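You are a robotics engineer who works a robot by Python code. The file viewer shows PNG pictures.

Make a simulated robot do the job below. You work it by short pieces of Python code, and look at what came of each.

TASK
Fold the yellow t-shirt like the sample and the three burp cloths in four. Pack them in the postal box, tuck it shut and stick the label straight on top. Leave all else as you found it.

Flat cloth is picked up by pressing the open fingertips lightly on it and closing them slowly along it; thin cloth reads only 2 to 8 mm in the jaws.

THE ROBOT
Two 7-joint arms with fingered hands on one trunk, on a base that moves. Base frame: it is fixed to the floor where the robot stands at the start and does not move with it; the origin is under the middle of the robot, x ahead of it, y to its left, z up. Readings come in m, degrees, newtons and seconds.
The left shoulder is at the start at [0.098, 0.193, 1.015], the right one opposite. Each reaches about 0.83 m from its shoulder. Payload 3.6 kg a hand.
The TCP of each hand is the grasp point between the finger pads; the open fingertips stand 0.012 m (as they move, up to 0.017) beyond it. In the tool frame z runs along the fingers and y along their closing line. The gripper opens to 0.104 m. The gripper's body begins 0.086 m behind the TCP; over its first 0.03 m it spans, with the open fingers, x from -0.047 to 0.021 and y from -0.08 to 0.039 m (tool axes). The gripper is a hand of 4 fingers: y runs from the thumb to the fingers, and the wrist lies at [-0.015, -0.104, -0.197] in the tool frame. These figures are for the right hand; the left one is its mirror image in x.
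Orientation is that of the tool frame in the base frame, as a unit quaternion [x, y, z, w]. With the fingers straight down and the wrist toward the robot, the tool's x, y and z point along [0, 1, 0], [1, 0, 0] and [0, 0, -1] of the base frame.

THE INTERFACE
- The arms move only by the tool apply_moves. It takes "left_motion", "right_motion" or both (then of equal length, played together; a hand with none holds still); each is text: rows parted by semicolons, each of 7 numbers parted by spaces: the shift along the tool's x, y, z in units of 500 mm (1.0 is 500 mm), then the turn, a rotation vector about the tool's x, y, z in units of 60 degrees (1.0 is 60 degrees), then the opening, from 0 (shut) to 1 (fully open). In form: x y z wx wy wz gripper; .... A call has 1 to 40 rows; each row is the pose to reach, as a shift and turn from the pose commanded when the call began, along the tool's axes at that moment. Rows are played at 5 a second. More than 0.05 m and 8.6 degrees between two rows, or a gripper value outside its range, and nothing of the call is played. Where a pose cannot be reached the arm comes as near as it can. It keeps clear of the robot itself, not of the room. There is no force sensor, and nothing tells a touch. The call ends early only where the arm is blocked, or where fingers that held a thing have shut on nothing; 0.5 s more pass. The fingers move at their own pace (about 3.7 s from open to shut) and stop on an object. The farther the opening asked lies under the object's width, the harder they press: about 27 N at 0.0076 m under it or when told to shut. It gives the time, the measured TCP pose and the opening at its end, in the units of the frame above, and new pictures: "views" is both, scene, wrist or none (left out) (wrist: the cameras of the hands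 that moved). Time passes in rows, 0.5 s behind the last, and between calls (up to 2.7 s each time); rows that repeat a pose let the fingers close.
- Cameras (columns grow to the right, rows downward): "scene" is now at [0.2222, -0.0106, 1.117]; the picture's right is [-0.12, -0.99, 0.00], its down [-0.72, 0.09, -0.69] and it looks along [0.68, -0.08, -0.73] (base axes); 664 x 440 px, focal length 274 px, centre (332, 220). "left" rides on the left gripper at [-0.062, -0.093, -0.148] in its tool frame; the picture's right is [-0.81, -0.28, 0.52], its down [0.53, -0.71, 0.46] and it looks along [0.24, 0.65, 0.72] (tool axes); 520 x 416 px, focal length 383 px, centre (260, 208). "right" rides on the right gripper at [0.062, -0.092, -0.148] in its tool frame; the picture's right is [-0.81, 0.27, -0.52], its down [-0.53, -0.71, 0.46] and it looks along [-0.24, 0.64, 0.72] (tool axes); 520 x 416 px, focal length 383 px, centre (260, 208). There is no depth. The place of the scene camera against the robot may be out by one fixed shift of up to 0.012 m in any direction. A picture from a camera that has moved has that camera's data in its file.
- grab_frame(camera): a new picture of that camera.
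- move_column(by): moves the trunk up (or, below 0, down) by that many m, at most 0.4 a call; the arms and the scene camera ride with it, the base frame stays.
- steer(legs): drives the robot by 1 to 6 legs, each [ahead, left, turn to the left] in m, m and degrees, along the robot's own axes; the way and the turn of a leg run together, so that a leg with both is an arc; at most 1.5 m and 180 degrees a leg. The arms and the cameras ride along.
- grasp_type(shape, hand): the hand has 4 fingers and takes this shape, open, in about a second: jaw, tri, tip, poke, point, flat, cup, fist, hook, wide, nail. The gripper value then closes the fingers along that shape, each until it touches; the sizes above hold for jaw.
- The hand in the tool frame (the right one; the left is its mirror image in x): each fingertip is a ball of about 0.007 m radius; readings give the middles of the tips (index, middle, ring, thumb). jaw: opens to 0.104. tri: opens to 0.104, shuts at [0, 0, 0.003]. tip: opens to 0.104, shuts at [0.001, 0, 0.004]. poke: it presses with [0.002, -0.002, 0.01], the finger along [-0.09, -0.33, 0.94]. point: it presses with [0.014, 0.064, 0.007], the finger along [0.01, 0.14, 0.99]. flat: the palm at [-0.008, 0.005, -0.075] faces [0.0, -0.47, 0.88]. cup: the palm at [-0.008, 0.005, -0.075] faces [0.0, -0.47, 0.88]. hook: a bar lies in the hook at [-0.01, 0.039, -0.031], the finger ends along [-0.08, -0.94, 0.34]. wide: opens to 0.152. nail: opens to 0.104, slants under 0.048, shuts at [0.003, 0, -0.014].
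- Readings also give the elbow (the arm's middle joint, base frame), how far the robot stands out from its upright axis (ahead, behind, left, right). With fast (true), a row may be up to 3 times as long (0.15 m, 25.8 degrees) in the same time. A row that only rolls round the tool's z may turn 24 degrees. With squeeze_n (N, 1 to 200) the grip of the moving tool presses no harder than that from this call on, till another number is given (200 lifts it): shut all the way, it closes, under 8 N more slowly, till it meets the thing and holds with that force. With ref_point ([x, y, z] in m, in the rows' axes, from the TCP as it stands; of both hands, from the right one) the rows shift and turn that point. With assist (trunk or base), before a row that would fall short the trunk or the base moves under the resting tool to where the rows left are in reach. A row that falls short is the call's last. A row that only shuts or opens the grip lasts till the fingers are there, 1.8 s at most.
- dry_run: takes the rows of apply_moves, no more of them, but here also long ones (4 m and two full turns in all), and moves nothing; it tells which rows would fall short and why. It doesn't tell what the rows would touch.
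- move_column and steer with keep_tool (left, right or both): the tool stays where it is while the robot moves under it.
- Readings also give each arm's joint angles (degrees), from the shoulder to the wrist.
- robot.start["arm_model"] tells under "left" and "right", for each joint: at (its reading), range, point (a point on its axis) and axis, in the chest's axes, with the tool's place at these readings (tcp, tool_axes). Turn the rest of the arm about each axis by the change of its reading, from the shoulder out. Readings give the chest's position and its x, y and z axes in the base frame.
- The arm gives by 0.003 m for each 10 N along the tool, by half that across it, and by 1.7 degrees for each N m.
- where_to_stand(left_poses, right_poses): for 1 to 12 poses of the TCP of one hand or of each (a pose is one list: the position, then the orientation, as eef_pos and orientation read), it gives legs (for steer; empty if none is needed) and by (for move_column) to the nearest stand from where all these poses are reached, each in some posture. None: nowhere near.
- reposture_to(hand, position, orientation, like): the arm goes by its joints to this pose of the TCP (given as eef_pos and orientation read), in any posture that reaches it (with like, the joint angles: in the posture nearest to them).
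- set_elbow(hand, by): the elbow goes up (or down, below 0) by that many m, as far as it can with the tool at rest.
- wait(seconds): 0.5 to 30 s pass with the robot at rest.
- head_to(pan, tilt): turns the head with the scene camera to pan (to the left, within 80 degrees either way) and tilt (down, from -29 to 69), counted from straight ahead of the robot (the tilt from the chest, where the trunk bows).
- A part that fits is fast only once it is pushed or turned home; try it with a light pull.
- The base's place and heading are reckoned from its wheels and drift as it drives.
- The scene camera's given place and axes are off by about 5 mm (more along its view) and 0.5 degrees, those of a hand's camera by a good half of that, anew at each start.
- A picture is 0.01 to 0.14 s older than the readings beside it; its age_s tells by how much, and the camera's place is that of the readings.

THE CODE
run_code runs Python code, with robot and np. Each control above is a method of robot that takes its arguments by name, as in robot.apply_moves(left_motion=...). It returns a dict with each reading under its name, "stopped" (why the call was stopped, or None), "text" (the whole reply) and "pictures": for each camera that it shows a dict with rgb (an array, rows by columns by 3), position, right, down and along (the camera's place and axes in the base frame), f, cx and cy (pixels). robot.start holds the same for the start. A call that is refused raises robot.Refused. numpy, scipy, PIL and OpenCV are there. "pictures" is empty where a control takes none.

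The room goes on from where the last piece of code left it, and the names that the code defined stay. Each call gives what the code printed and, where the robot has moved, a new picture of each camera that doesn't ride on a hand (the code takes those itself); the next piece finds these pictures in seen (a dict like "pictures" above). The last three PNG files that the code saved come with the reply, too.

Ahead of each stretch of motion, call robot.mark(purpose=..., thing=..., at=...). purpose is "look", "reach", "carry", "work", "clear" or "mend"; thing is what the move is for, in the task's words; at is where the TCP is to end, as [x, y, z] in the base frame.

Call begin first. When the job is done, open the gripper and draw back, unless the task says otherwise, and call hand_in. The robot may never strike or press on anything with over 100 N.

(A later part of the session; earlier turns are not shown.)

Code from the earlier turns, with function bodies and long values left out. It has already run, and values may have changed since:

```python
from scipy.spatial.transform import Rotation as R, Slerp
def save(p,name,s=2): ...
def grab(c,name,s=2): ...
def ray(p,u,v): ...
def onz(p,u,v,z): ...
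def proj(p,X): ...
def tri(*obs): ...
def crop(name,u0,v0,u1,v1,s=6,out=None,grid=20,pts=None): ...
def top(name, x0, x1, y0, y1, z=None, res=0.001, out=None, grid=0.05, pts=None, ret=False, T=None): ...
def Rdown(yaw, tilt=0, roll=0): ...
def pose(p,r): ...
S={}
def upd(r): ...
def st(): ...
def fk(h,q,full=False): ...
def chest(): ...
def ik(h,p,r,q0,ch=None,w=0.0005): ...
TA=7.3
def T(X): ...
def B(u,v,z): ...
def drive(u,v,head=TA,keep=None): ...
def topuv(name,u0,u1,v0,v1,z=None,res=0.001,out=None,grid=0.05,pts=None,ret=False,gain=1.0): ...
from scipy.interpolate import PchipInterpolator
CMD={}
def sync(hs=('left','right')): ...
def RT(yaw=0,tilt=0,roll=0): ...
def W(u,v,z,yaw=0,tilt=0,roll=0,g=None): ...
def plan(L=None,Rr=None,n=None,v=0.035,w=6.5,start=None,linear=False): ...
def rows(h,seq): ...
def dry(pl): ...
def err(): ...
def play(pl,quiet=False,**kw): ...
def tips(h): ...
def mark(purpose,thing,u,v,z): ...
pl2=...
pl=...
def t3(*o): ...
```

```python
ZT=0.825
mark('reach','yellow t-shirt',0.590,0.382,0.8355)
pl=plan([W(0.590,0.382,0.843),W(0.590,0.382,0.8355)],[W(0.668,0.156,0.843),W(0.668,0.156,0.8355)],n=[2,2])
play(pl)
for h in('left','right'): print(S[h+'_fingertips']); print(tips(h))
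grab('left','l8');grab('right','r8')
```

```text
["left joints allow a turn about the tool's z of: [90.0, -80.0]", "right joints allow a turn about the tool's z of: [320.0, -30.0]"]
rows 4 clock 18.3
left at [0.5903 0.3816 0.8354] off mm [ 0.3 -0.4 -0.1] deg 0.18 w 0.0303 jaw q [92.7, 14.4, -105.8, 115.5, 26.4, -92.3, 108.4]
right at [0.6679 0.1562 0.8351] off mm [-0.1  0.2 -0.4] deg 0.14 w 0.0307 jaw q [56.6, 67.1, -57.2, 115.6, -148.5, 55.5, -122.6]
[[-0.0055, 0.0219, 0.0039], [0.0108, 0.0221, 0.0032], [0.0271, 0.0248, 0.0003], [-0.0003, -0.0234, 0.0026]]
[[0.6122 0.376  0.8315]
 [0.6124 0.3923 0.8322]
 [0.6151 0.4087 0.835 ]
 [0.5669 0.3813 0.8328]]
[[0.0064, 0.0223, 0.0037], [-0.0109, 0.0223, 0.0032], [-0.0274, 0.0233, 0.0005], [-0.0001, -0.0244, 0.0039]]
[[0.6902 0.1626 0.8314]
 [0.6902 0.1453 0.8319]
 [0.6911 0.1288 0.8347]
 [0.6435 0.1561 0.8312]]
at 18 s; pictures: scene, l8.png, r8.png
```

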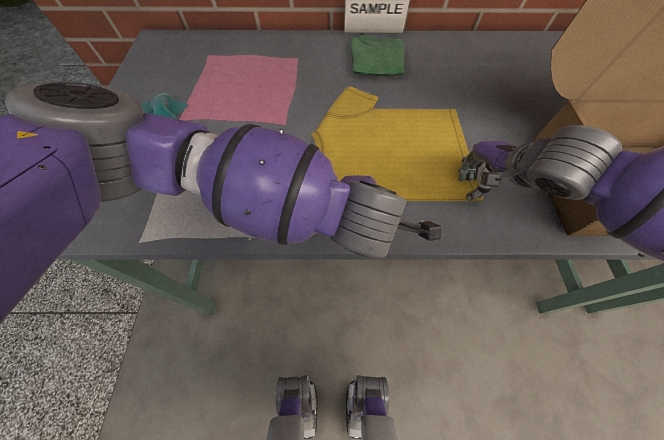

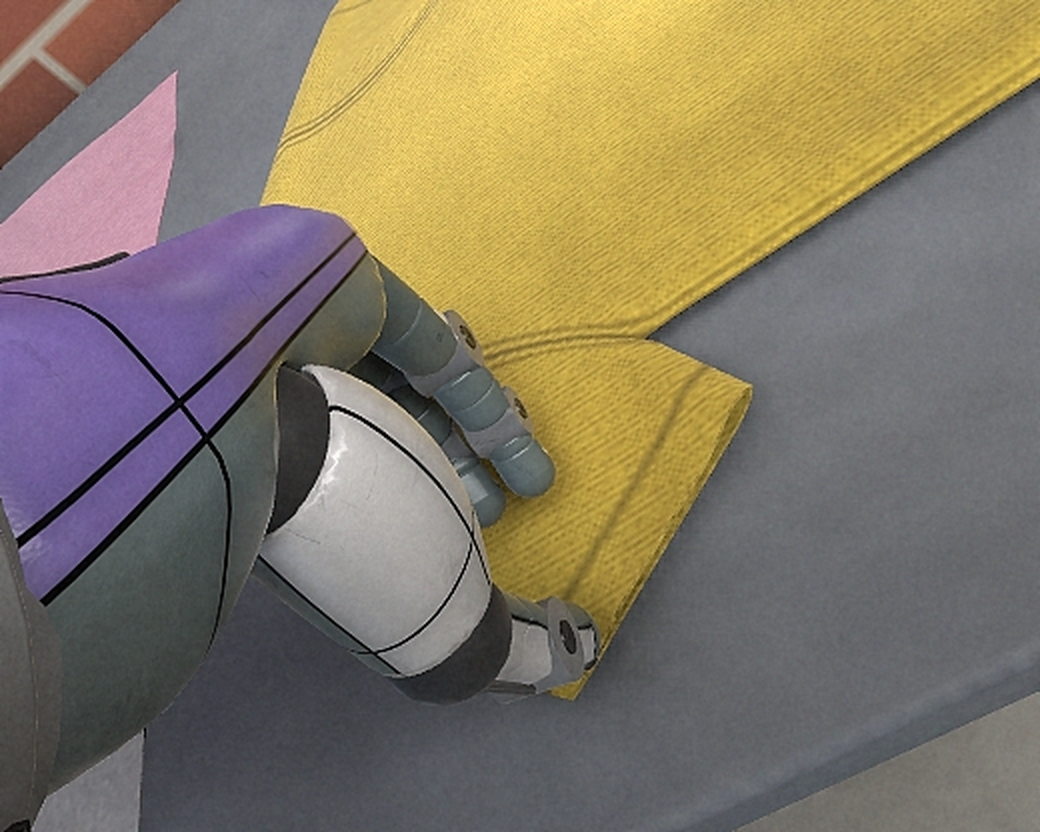

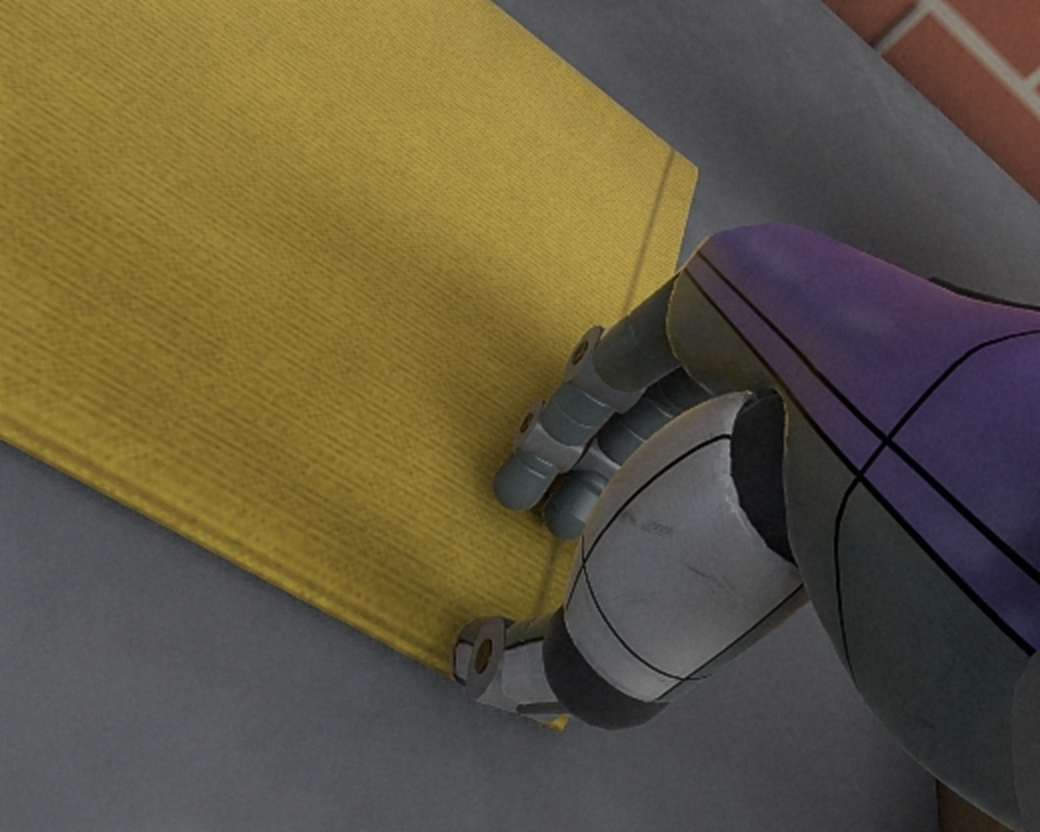

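```python
mark('reach','yellow t-shirt',0.590,0.382,0.833)
pl=plan([W(0.590,0.382,0.833)],[W(0.668,0.156,0.833)],n=[1])
play(pl)
for h in('left','right'): print(S[h+'_fingertips']); print(tips(h))
grab('left','l9');grab('right','r9')
```

```text
["left joints allow a turn about the tool's z of: [90.0, -80.0]", "right joints allow a turn about the tool's z of: [320.0, -30.0]"]
rows 1 clock 18.7
left at [0.5904 0.3815 0.834 ] off mm [ 0.4 -0.5  1. ] deg 0.18 w 0.0303 jaw q [92.5, 14.4, -105.9, 115.3, 26.1, -92.1, 108.4]
right at [0.668  0.156  0.8337] off mm [ 0.  -0.   0.7] deg 0.14 w 0.0306 jaw q [56.5, 67.0, -57.3, 115.4, -148.8, 55.3, -122.5]
[[-0.0055, 0.0219, 0.0039], [0.0108, 0.0221, 0.0032], [0.0271, 0.0248, 0.0003], [-0.0003, -0.0234, 0.0026]]
[[0.6122 0.3759 0.8301]
 [0.6125 0.3922 0.8308]
 [0.6152 0.4085 0.8336]
 [0.567  0.3812 0.8314]]
[[0.0064, 0.0223, 0.0037], [-0.0109, 0.0223, 0.0032], [-0.0274, 0.0233, 0.0005], [-0.0001, -0.0244, 0.0039]]
[[0.6903 0.1623 0.83  ]
 [0.6903 0.145  0.8305]
 [0.6913 0.1285 0.8333]
 [0.6436 0.1559 0.8298]]
at 19 s; pictures: scene, l9.png, r9.png
```

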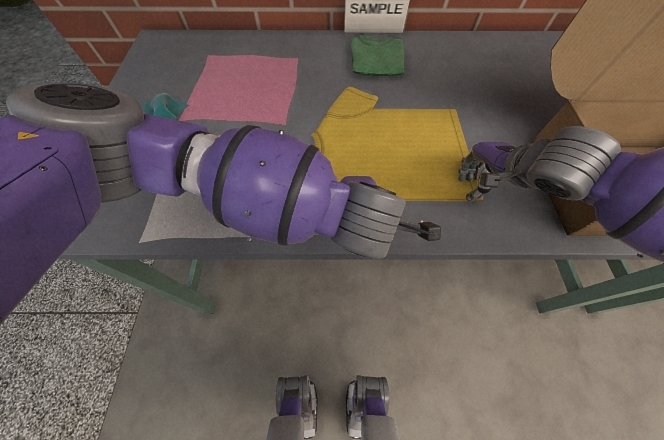

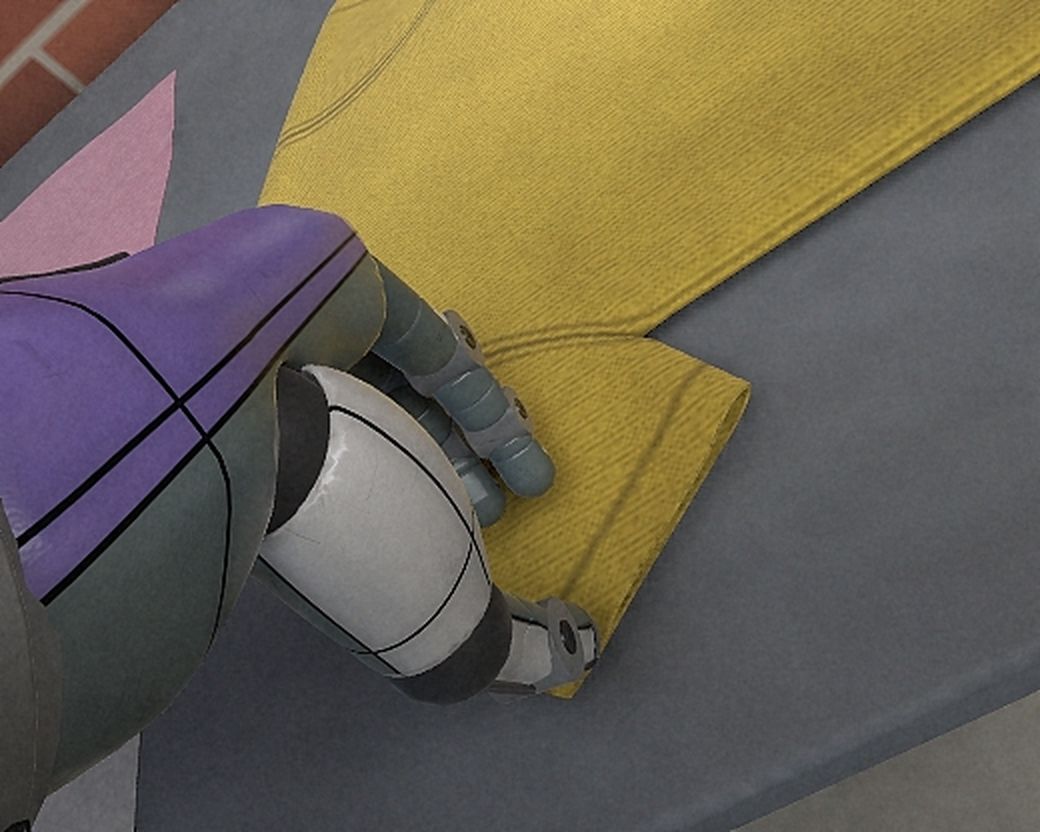

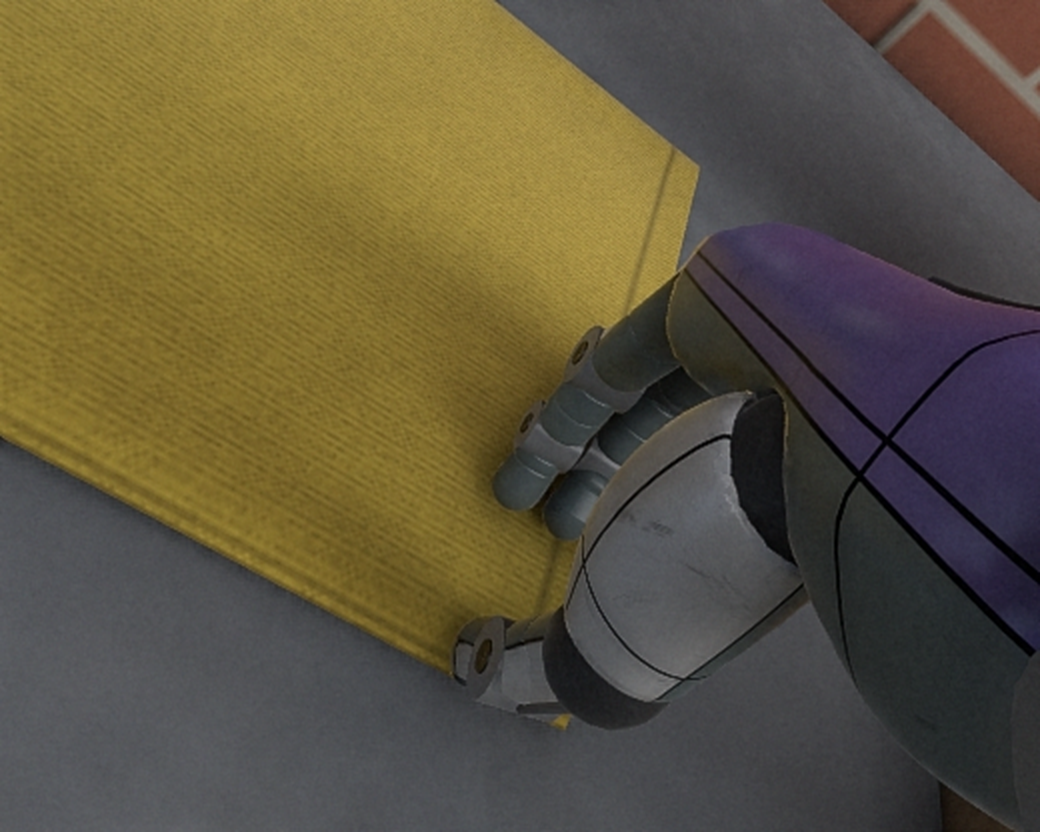

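```python
mark('reach','yellow t-shirt',0.602,0.382,0.8328)
pl=plan([W(0.602,0.382,0.8328,g=0.005),W(0.602,0.382,0.8328,g=0.0)],[W(0.680,0.156,0.8328,g=0.005),W(0.680,0.156,0.8328,g=0.0)],n=[8,1],linear=True)
play(pl)
for h in('left','right'): print(S[h+'_fingertips']); print(tips(h))
grab('left','l10');grab('right','r10')
```

```text
["left joints allow a turn about the tool's z of: [90.0, -80.0]", "right joints allow a turn about the tool's z of: [320.0, -30.0]"]
rows 9 clock 21.2
left at [0.602  0.3813 0.8337] off mm [ 0.  -0.7  0.9] deg 0.18 w 0.0048 jaw q [92.8, 14.7, -105.2, 113.5, 26.6, -90.4, 106.9]
right at [0.6799 0.1554 0.8336] off mm [-0.1 -0.6  0.8] deg 0.27 w 0.0037 jaw q [57.8, 65.4, -57.2, 113.0, -147.7, 55.3, -124.4]
[[-0.0025, 0.0109, 0.0039], [0.0129, 0.0081, 0.0035], [0.0264, 0.0053, 0.0], [0.0008, 0.0009, -0.0014]]
[[0.6129 0.3788 0.8298]
 [0.6101 0.3942 0.8302]
 [0.6074 0.4077 0.8336]
 [0.6029 0.3821 0.8351]]
[[0.0064, 0.0112, 0.0039], [-0.011, 0.0053, 0.0008], [-0.0263, 0.0037, 0.0005], [0.0011, -0.0004, 0.0002]]
[[0.6911 0.1618 0.8297]
 [0.6851 0.1444 0.8328]
 [0.6835 0.1291 0.8332]
 [0.6795 0.1565 0.8334]]
at 21 s; pictures: scene, l10.png, r10.png
```

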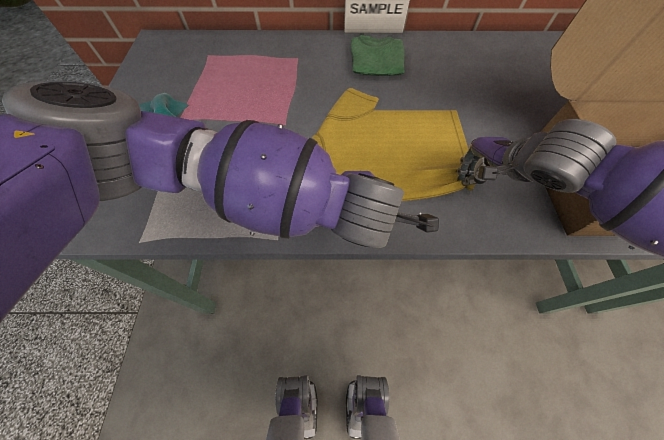

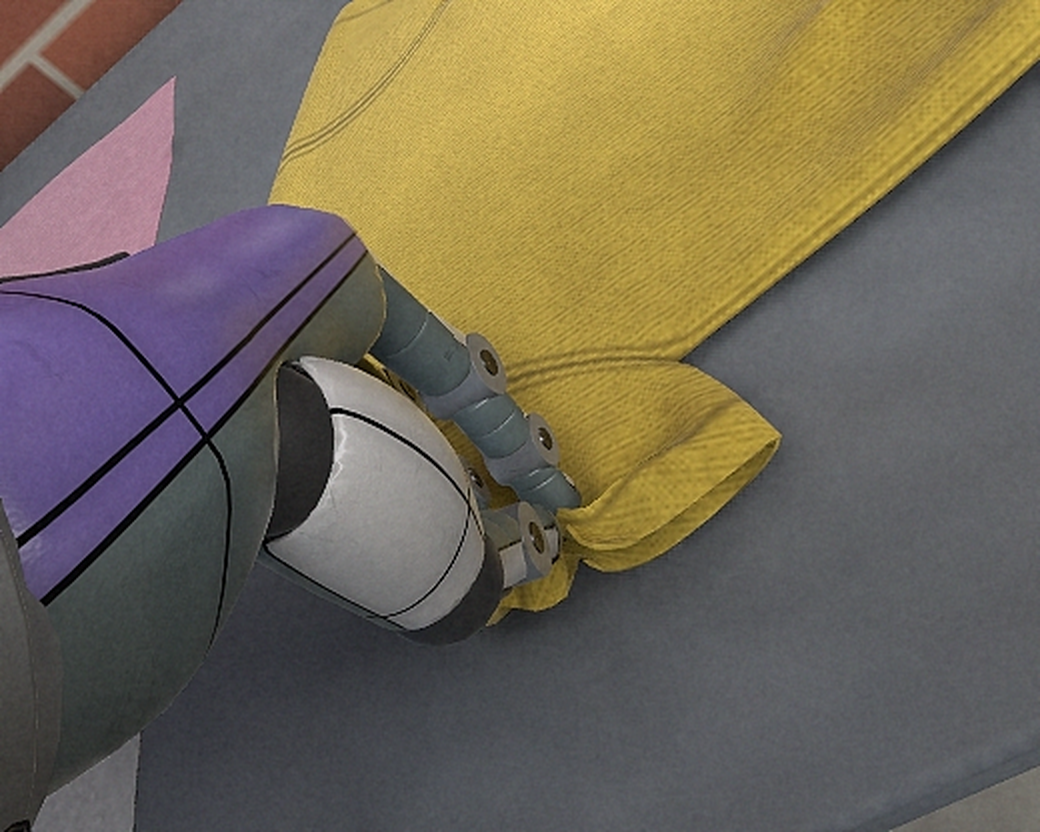

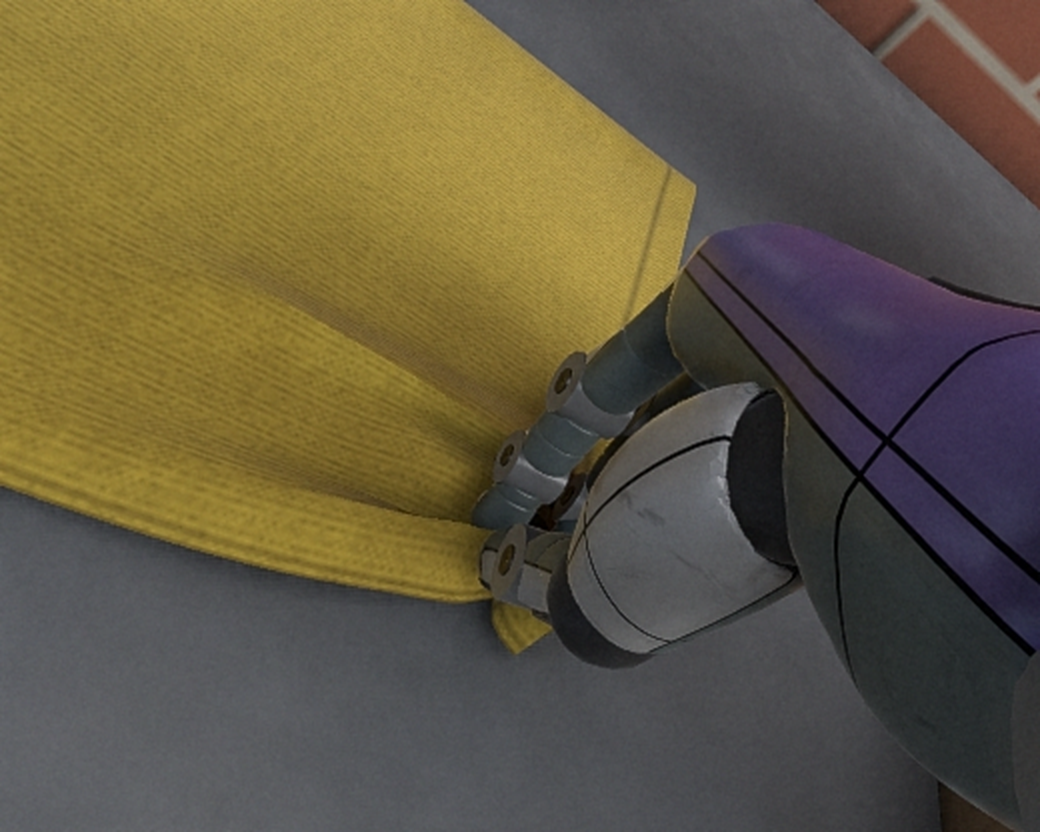

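```python
def arc(h,p1,H,a0,a1,n,p0=None,r1=None,r0=None):
    # half ellipse from p0 to p1 (table coords), height H; rows from angle a0 to a1
    p0=np.array(p0 if p0 is not None else T(CMD[h][0])); p1=np.array(p1); out=[]
    r0=r0 or CMD[h][1]; r1=r1 or r0; sl=Slerp([0,1],R.concatenate([r0,r1]))
    for a in np.radians(np.linspace(a0,a1,n+1)[1:]):
        s=(1-np.cos(a))/2; p=p0+(p1-p0)*s; p[2]+=H*np.sin(a)
        out.append((B(*p),sl(float(np.clip(a/np.pi,0,1))),CMD[h][2]))
    return out
pL0=T(CMD['left'][0]); pR0=T(CMD['right'][0])
pL1=[0.802,0.382,0.842]; pR1=[0.728,0.156,0.842]
mark('work','yellow t-shirt',*pL1)
pl={'left':arc('left',pL1,0.082,0,125,12,pL0),'right':arc('right',pR1,0.02,0,125,12,pR0)}
play(pl)
grab('left','l11');grab('right','r11');grab('scene','s11')
```

```text
["left joints allow a turn about the tool's z of: [120.0, -80.0]", "right joints allow a turn about the tool's z of: [320.0, -20.0]"]
rows 12 clock 24.4
left at [0.76   0.3816 0.9076] off mm [ 0.6 -0.4  0.4] deg 0.27 w 0.0021 jaw q [102.4, 13.0, -94.5, 87.8, 41.9, -75.5, 83.2]
right at [0.7179 0.156  0.8561] off mm [ 0.2  0.  -0.3] deg 0.18 w 0.0 jaw q [63.9, 61.2, -56.4, 107.0, -141.8, 58.0, -130.9]
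at 25 s; pictures: scene, l11.png, r11.png, s11.png
```

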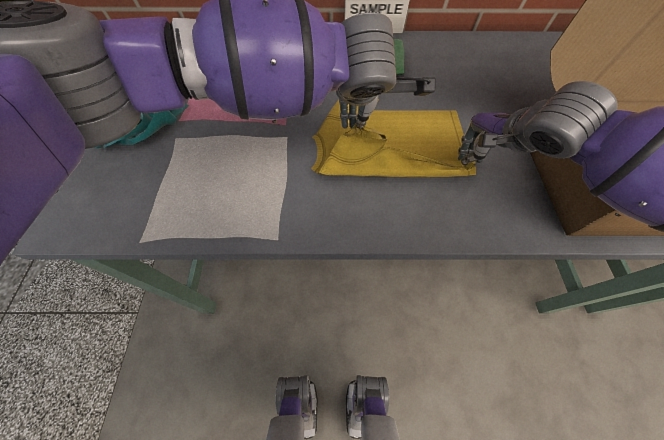

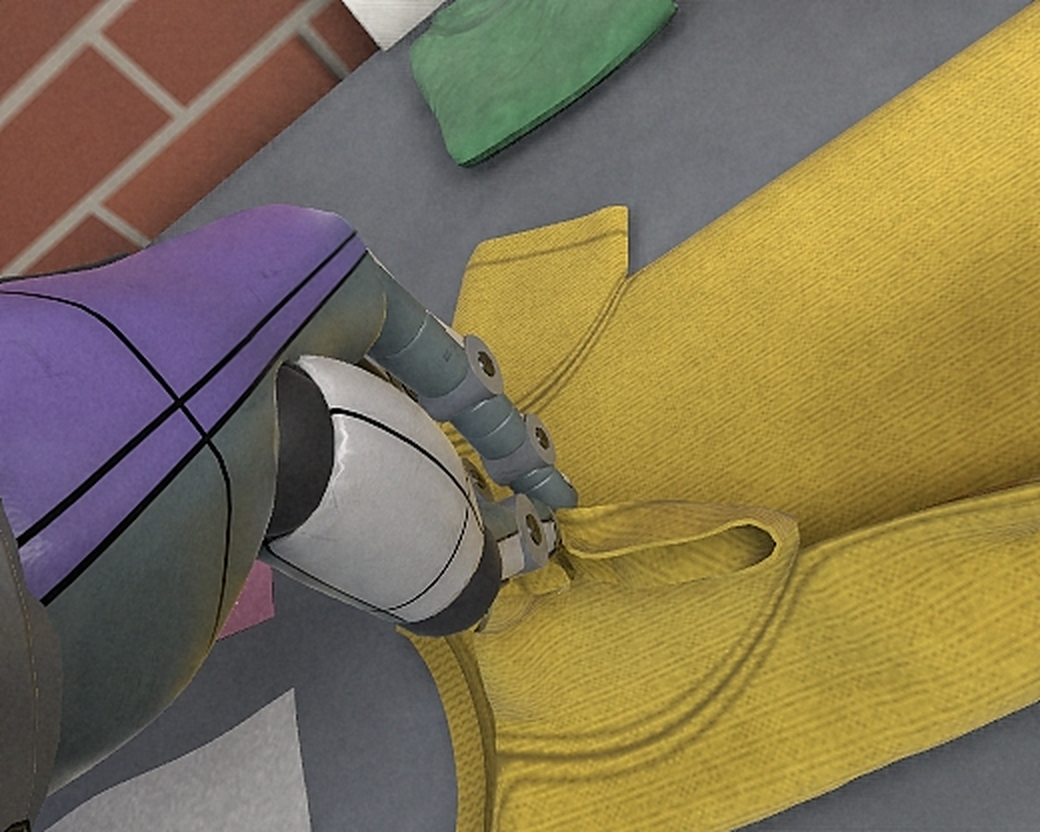

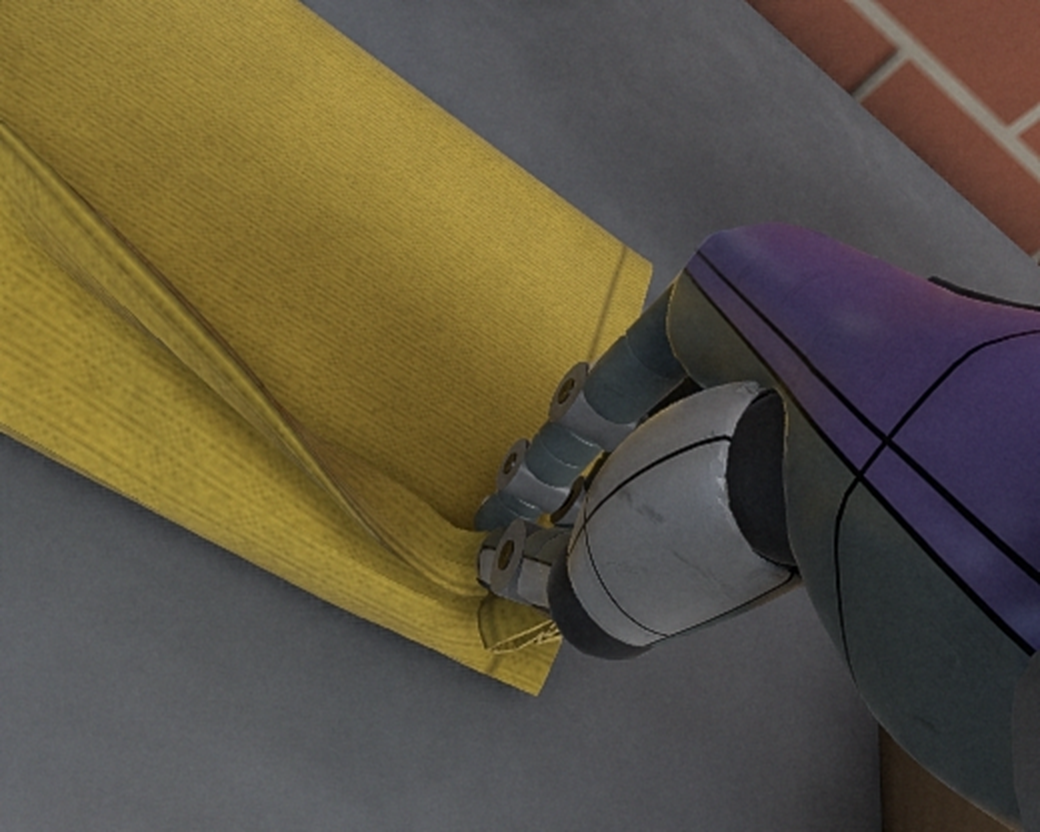

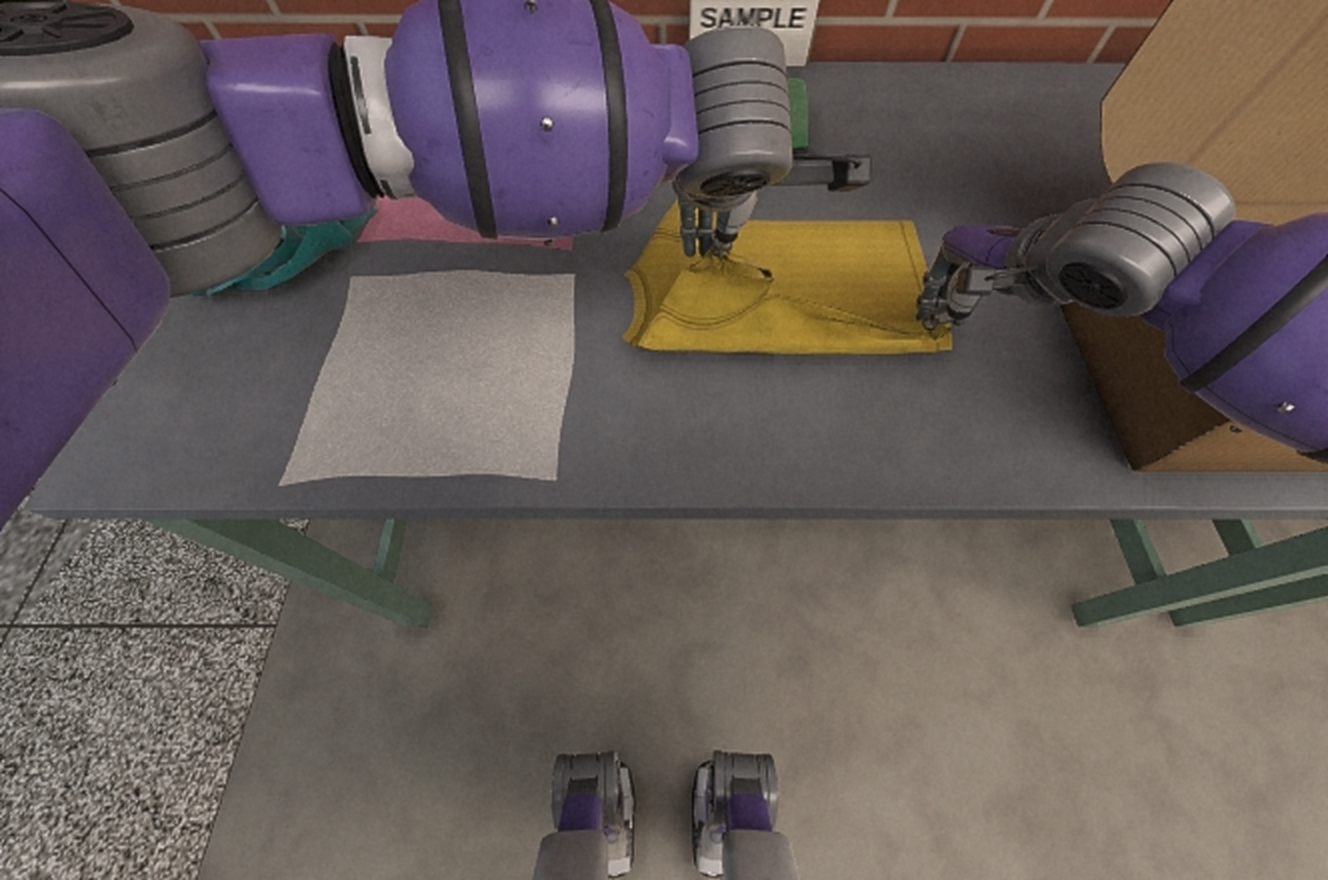

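```python
topuv('s11',0.6,1.02,0.05,0.55,z=0.829,res=0.0005,grid=0.02,gain=1.3)
topuv('r11',0.62,0.95,0.08,0.40,z=0.829,res=0.0005,grid=0.02,gain=1.3)
```

```text
at 25 s; pictures: s11_t.png, r11_t.png
```

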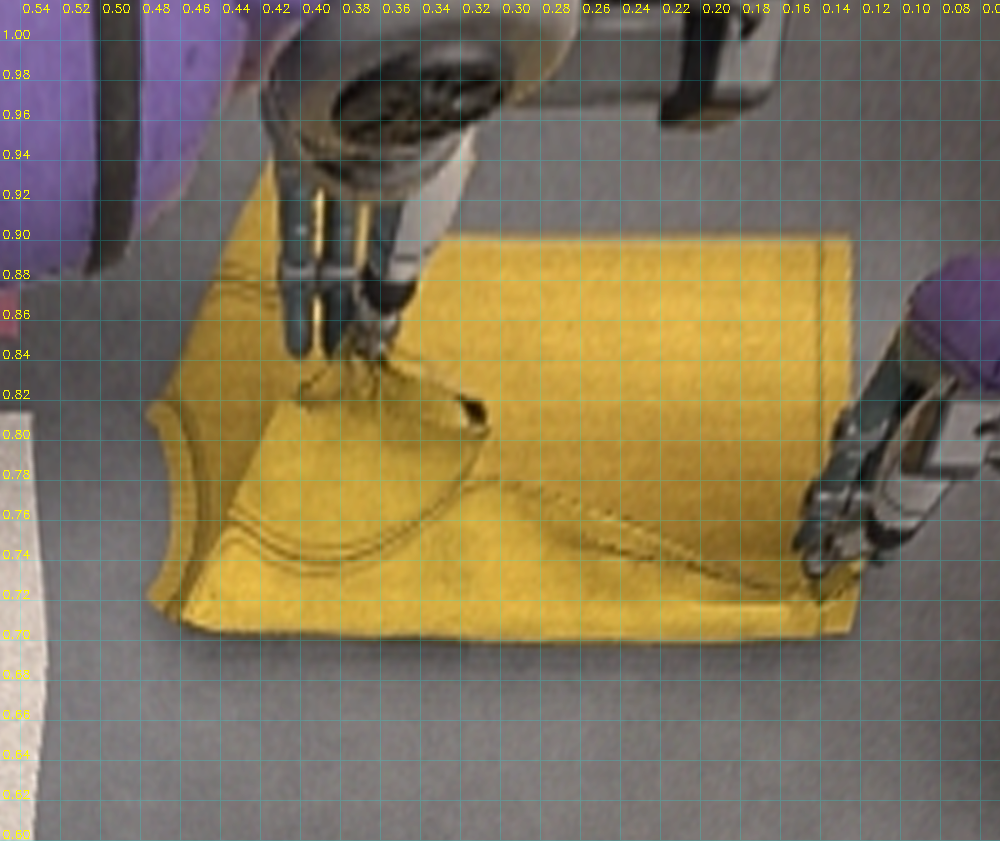

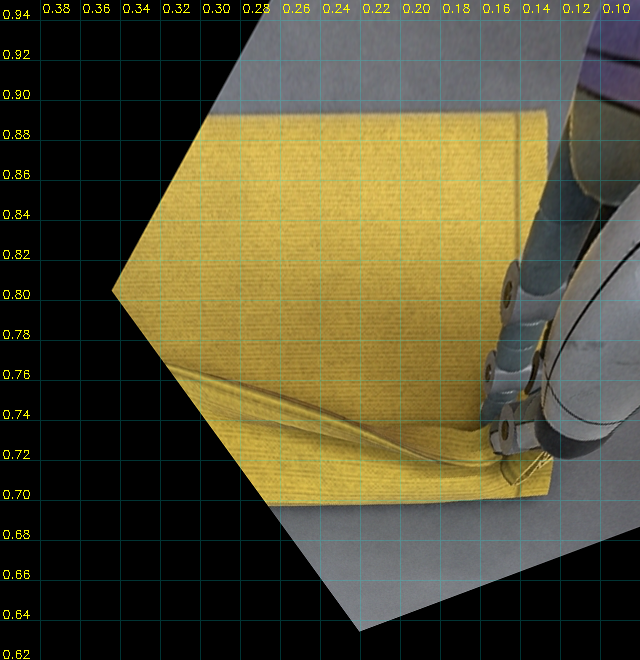

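```python
mark('work','yellow t-shirt',0.797,0.382,0.845)
pl=plan([W(0.787,0.382,0.876),W(0.797,0.382,0.845)],[W(0.724,0.156,0.850),W(0.726,0.156,0.843)],n=[3,3])
play(pl,quiet=True)
mark('clear','yellow t-shirt',0.815,0.382,0.90)
pl=plan([W(0.803,0.382,0.846,g=0.022),W(0.815,0.382,0.90,g=0.031)],[W(0.732,0.156,0.844,g=0.022),W(0.745,0.156,0.90,g=0.031)],n=[5,4])
play(pl)
grab('left','l12');grab('right','r12');grab('scene','s12')
```

```text
["left joints allow a turn about the tool's z of: [50.0, -60.0]", "right joints allow a turn about the tool's z of: [180.0, -20.0]"]
["left joints allow a turn about the tool's z of: [90.0, -60.0]", "right joints allow a turn about the tool's z of: [170.0, -20.0]"]
rows 9 clock 29.9
left at [0.8147 0.3814 0.9003] off mm [-0.3 -0.6  0.3] deg 0.23 w 0.0293 jaw q [102.5, 8.3, -94.0, 71.5, 44.9, -67.3, 74.5]
right at [0.7451 0.1557 0.9004] off mm [ 0.1 -0.3  0.4] deg 0.14 w 0.0297 jaw q [70.7, 59.3, -54.9, 104.6, -135.8, 63.2, -135.9]
at 30 s; pictures: scene, l12.png, r12.png, s12.png
```

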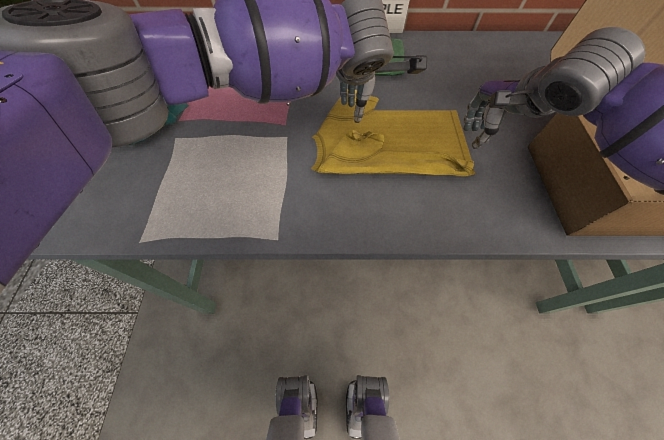

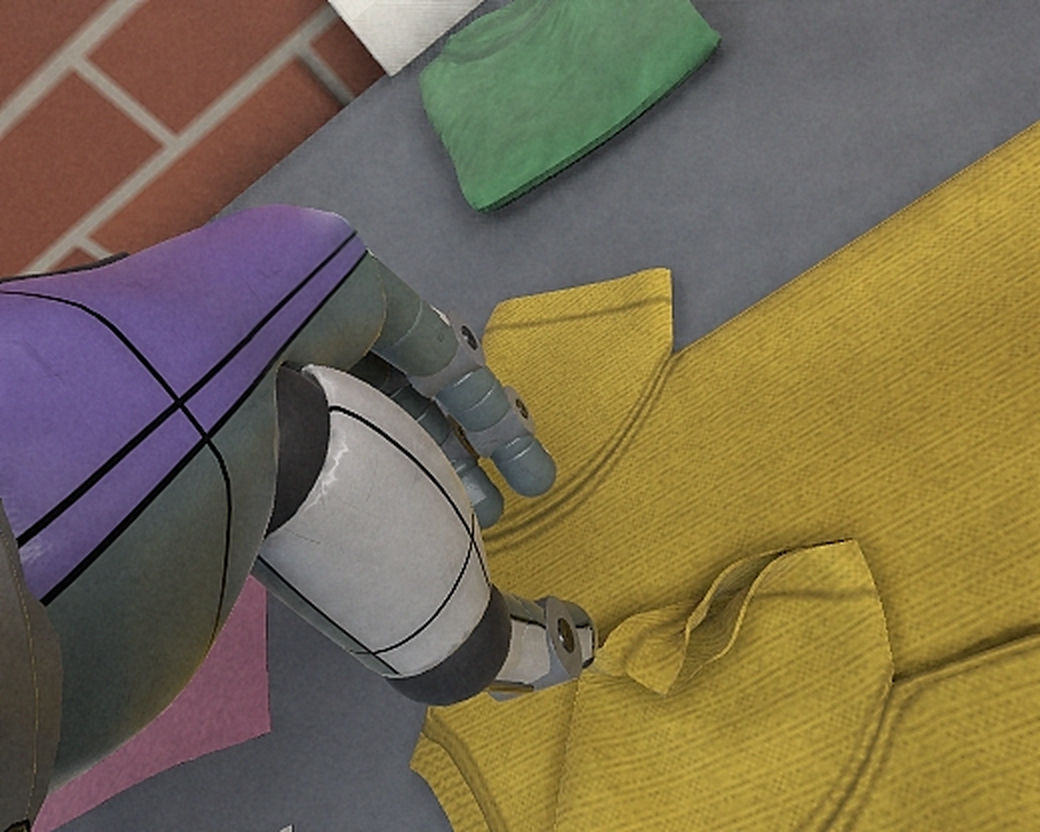

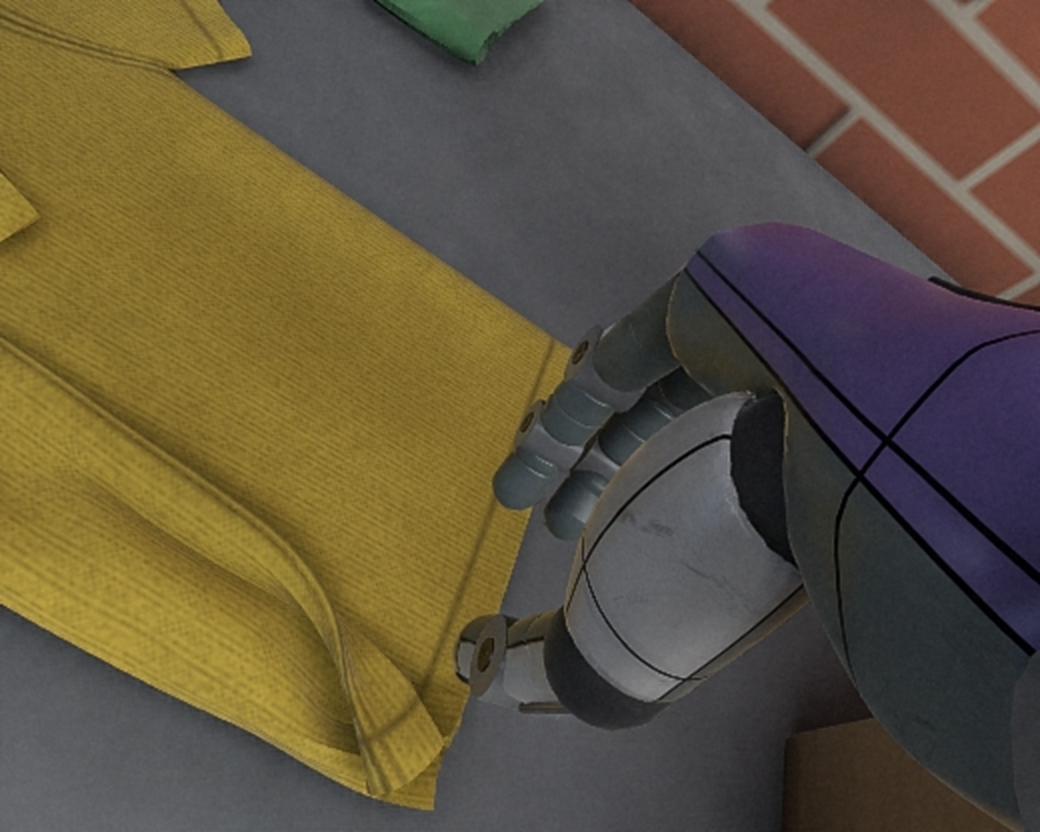

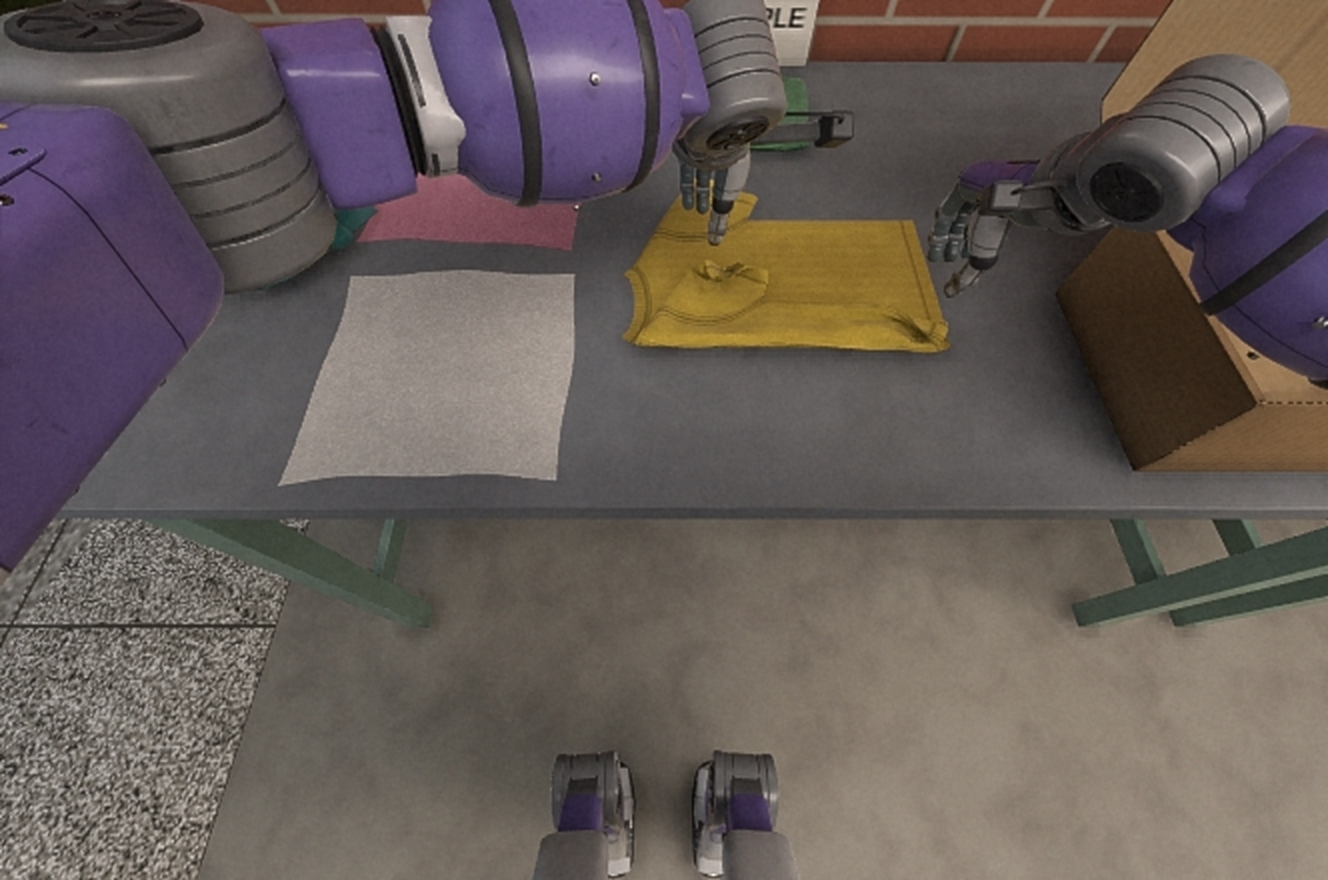

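```python
topuv('s12',0.66,0.92,0.08,0.52,z=0.834,res=0.0004,grid=0.02,gain=1.3)
crop('r12',80,230,280,416,5)
crop('l12',260,240,480,416,5)
print(t3(('r12',186,397),('s12',470,171)))
print(t3(('l12',333,347),('s12',357,139)))
```

```text
(array([0.697 , 0.151 , 0.8515]), [0.0007, 0.0007])
(array([0.789 , 0.3765, 0.8476]), [0.0003, 0.0003])
at 30 s; pictures: s12_t.png, r12_c.png, l12_c.png
```

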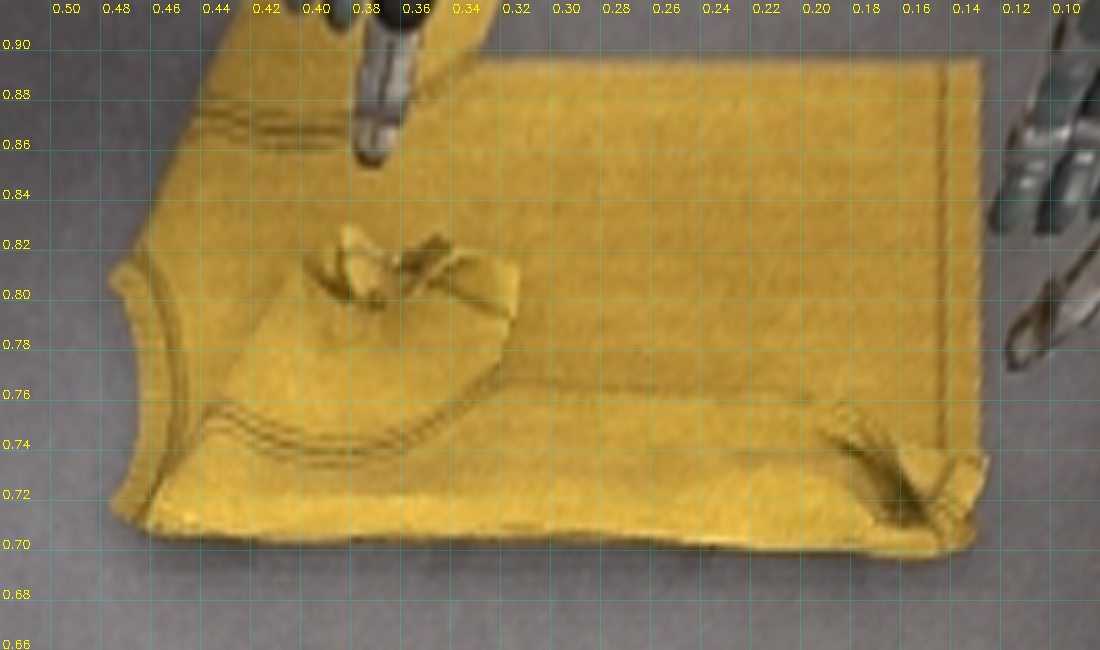

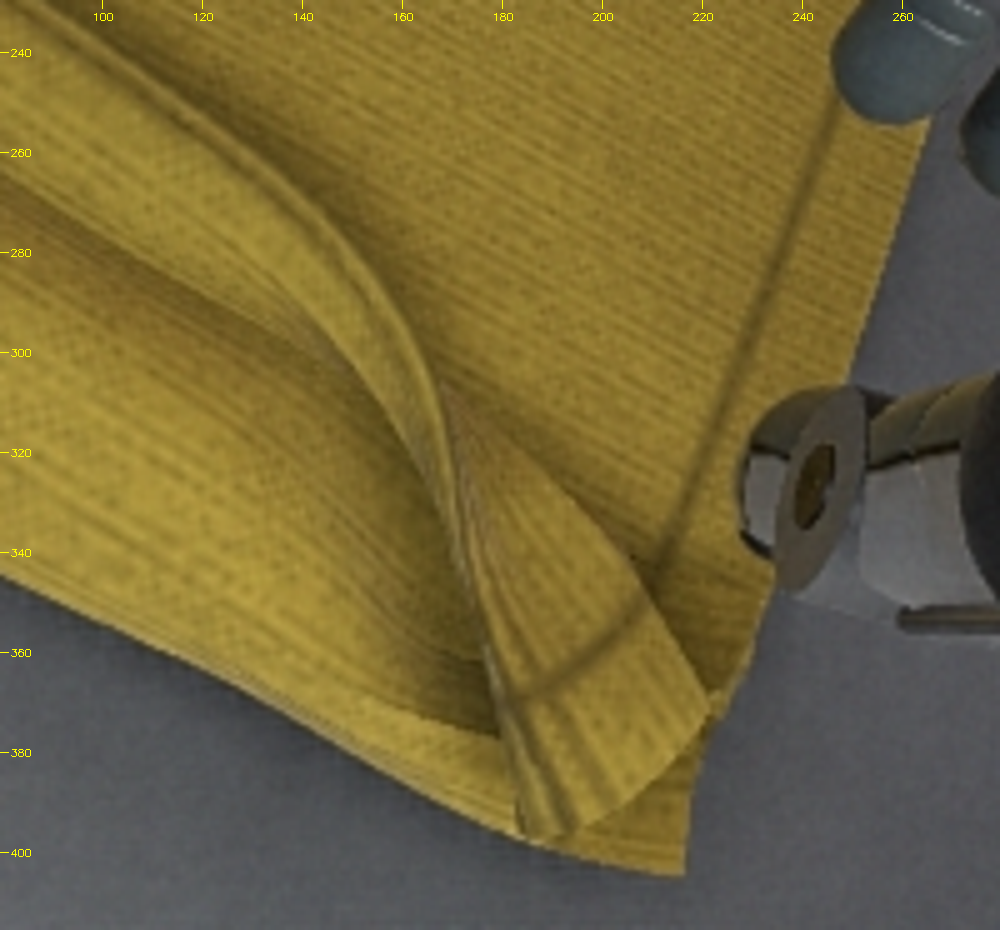

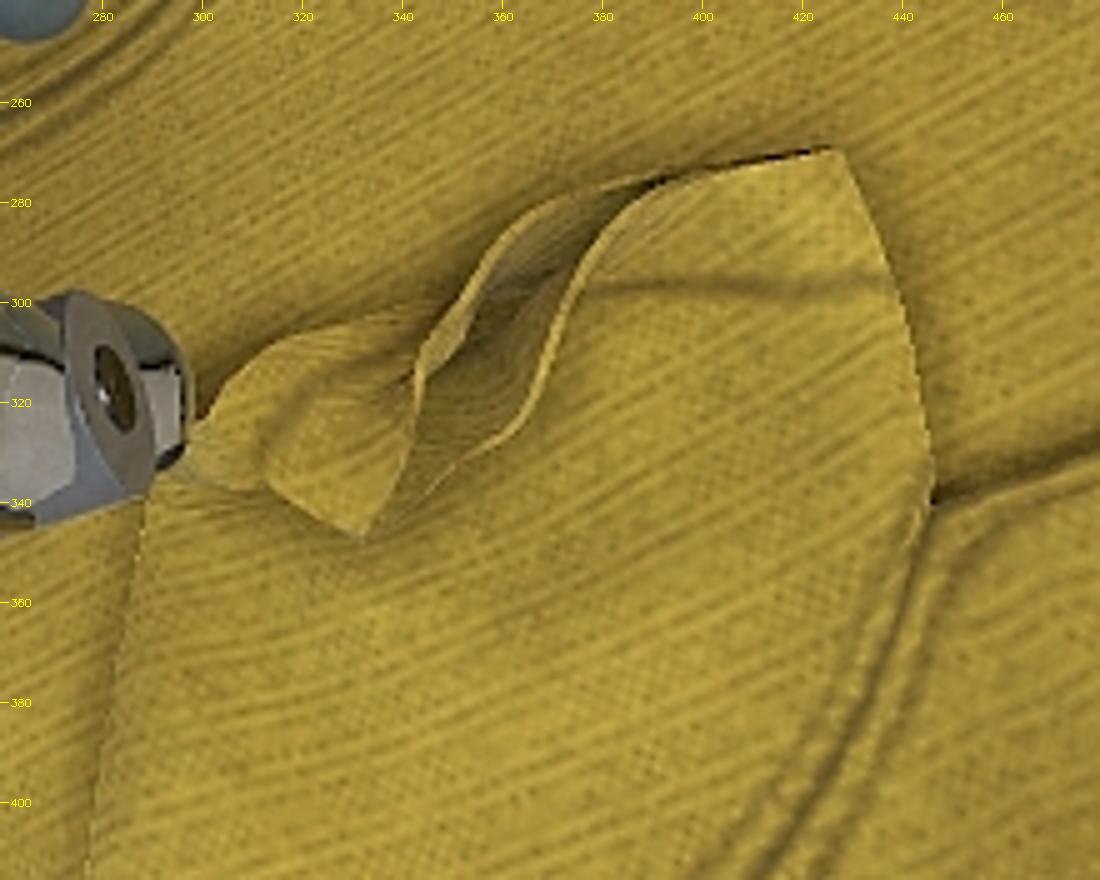

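```python
mark('mend','yellow t-shirt',0.828,0.372,0.846)
pl=plan([W(0.760,0.374,0.885,tilt=-3),W(0.744,0.372,0.847,tilt=-5),W(0.790,0.372,0.846,tilt=-3),W(0.828,0.372,0.843),W(0.835,0.372,0.885)],
        [W(0.675,0.160,0.890,tilt=-5),W(0.655,0.162,0.852,tilt=-8),W(0.705,0.162,0.851,tilt=-8),W(0.748,0.162,0.846,tilt=-8),W(0.752,0.165,0.885,tilt=-4)],n=[3,3,4,4,3])
dry(pl)
play(pl)
grab('left','l13');grab('right','r13');grab('scene','s13')
```

```text
left 17 every row is in reach
left fingertips at the last pose, as now bent (base frame): [[0.804, 0.472, 0.881], [0.802, 0.489, 0.881], [0.8, 0.505, 0.885], [0.758, 0.472, 0.882]]
right 17 every row is in reach
right fingertips at the last pose, as now bent (base frame): [[0.746, 0.268, 0.879], [0.748, 0.251, 0.879], [0.751, 0.236, 0.883], [0.702, 0.255, 0.884]]
["left joints allow a turn about the tool's z of: [70.0, -40.0]", "right joints allow a turn about the tool's z of: [140.0, -20.0]"]
rows 17 clock 33.8
left at [0.8347 0.3715 0.8849] off mm [-0.3 -0.5 -0.1] deg 0.31 w 0.0294 jaw q [100.8, 3.2, -93.3, 60.8, 45.2, -63.7, 70.0]
right at [0.7517 0.1648 0.8846] off mm [-0.3 -0.2 -0.4] deg 0.12 w 0.0298 jaw q [72.7, 54.9, -56.0, 99.2, -133.6, 66.0, -138.7]
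at 34 s; pictures: scene, l13.png, r13.png, s13.png
```

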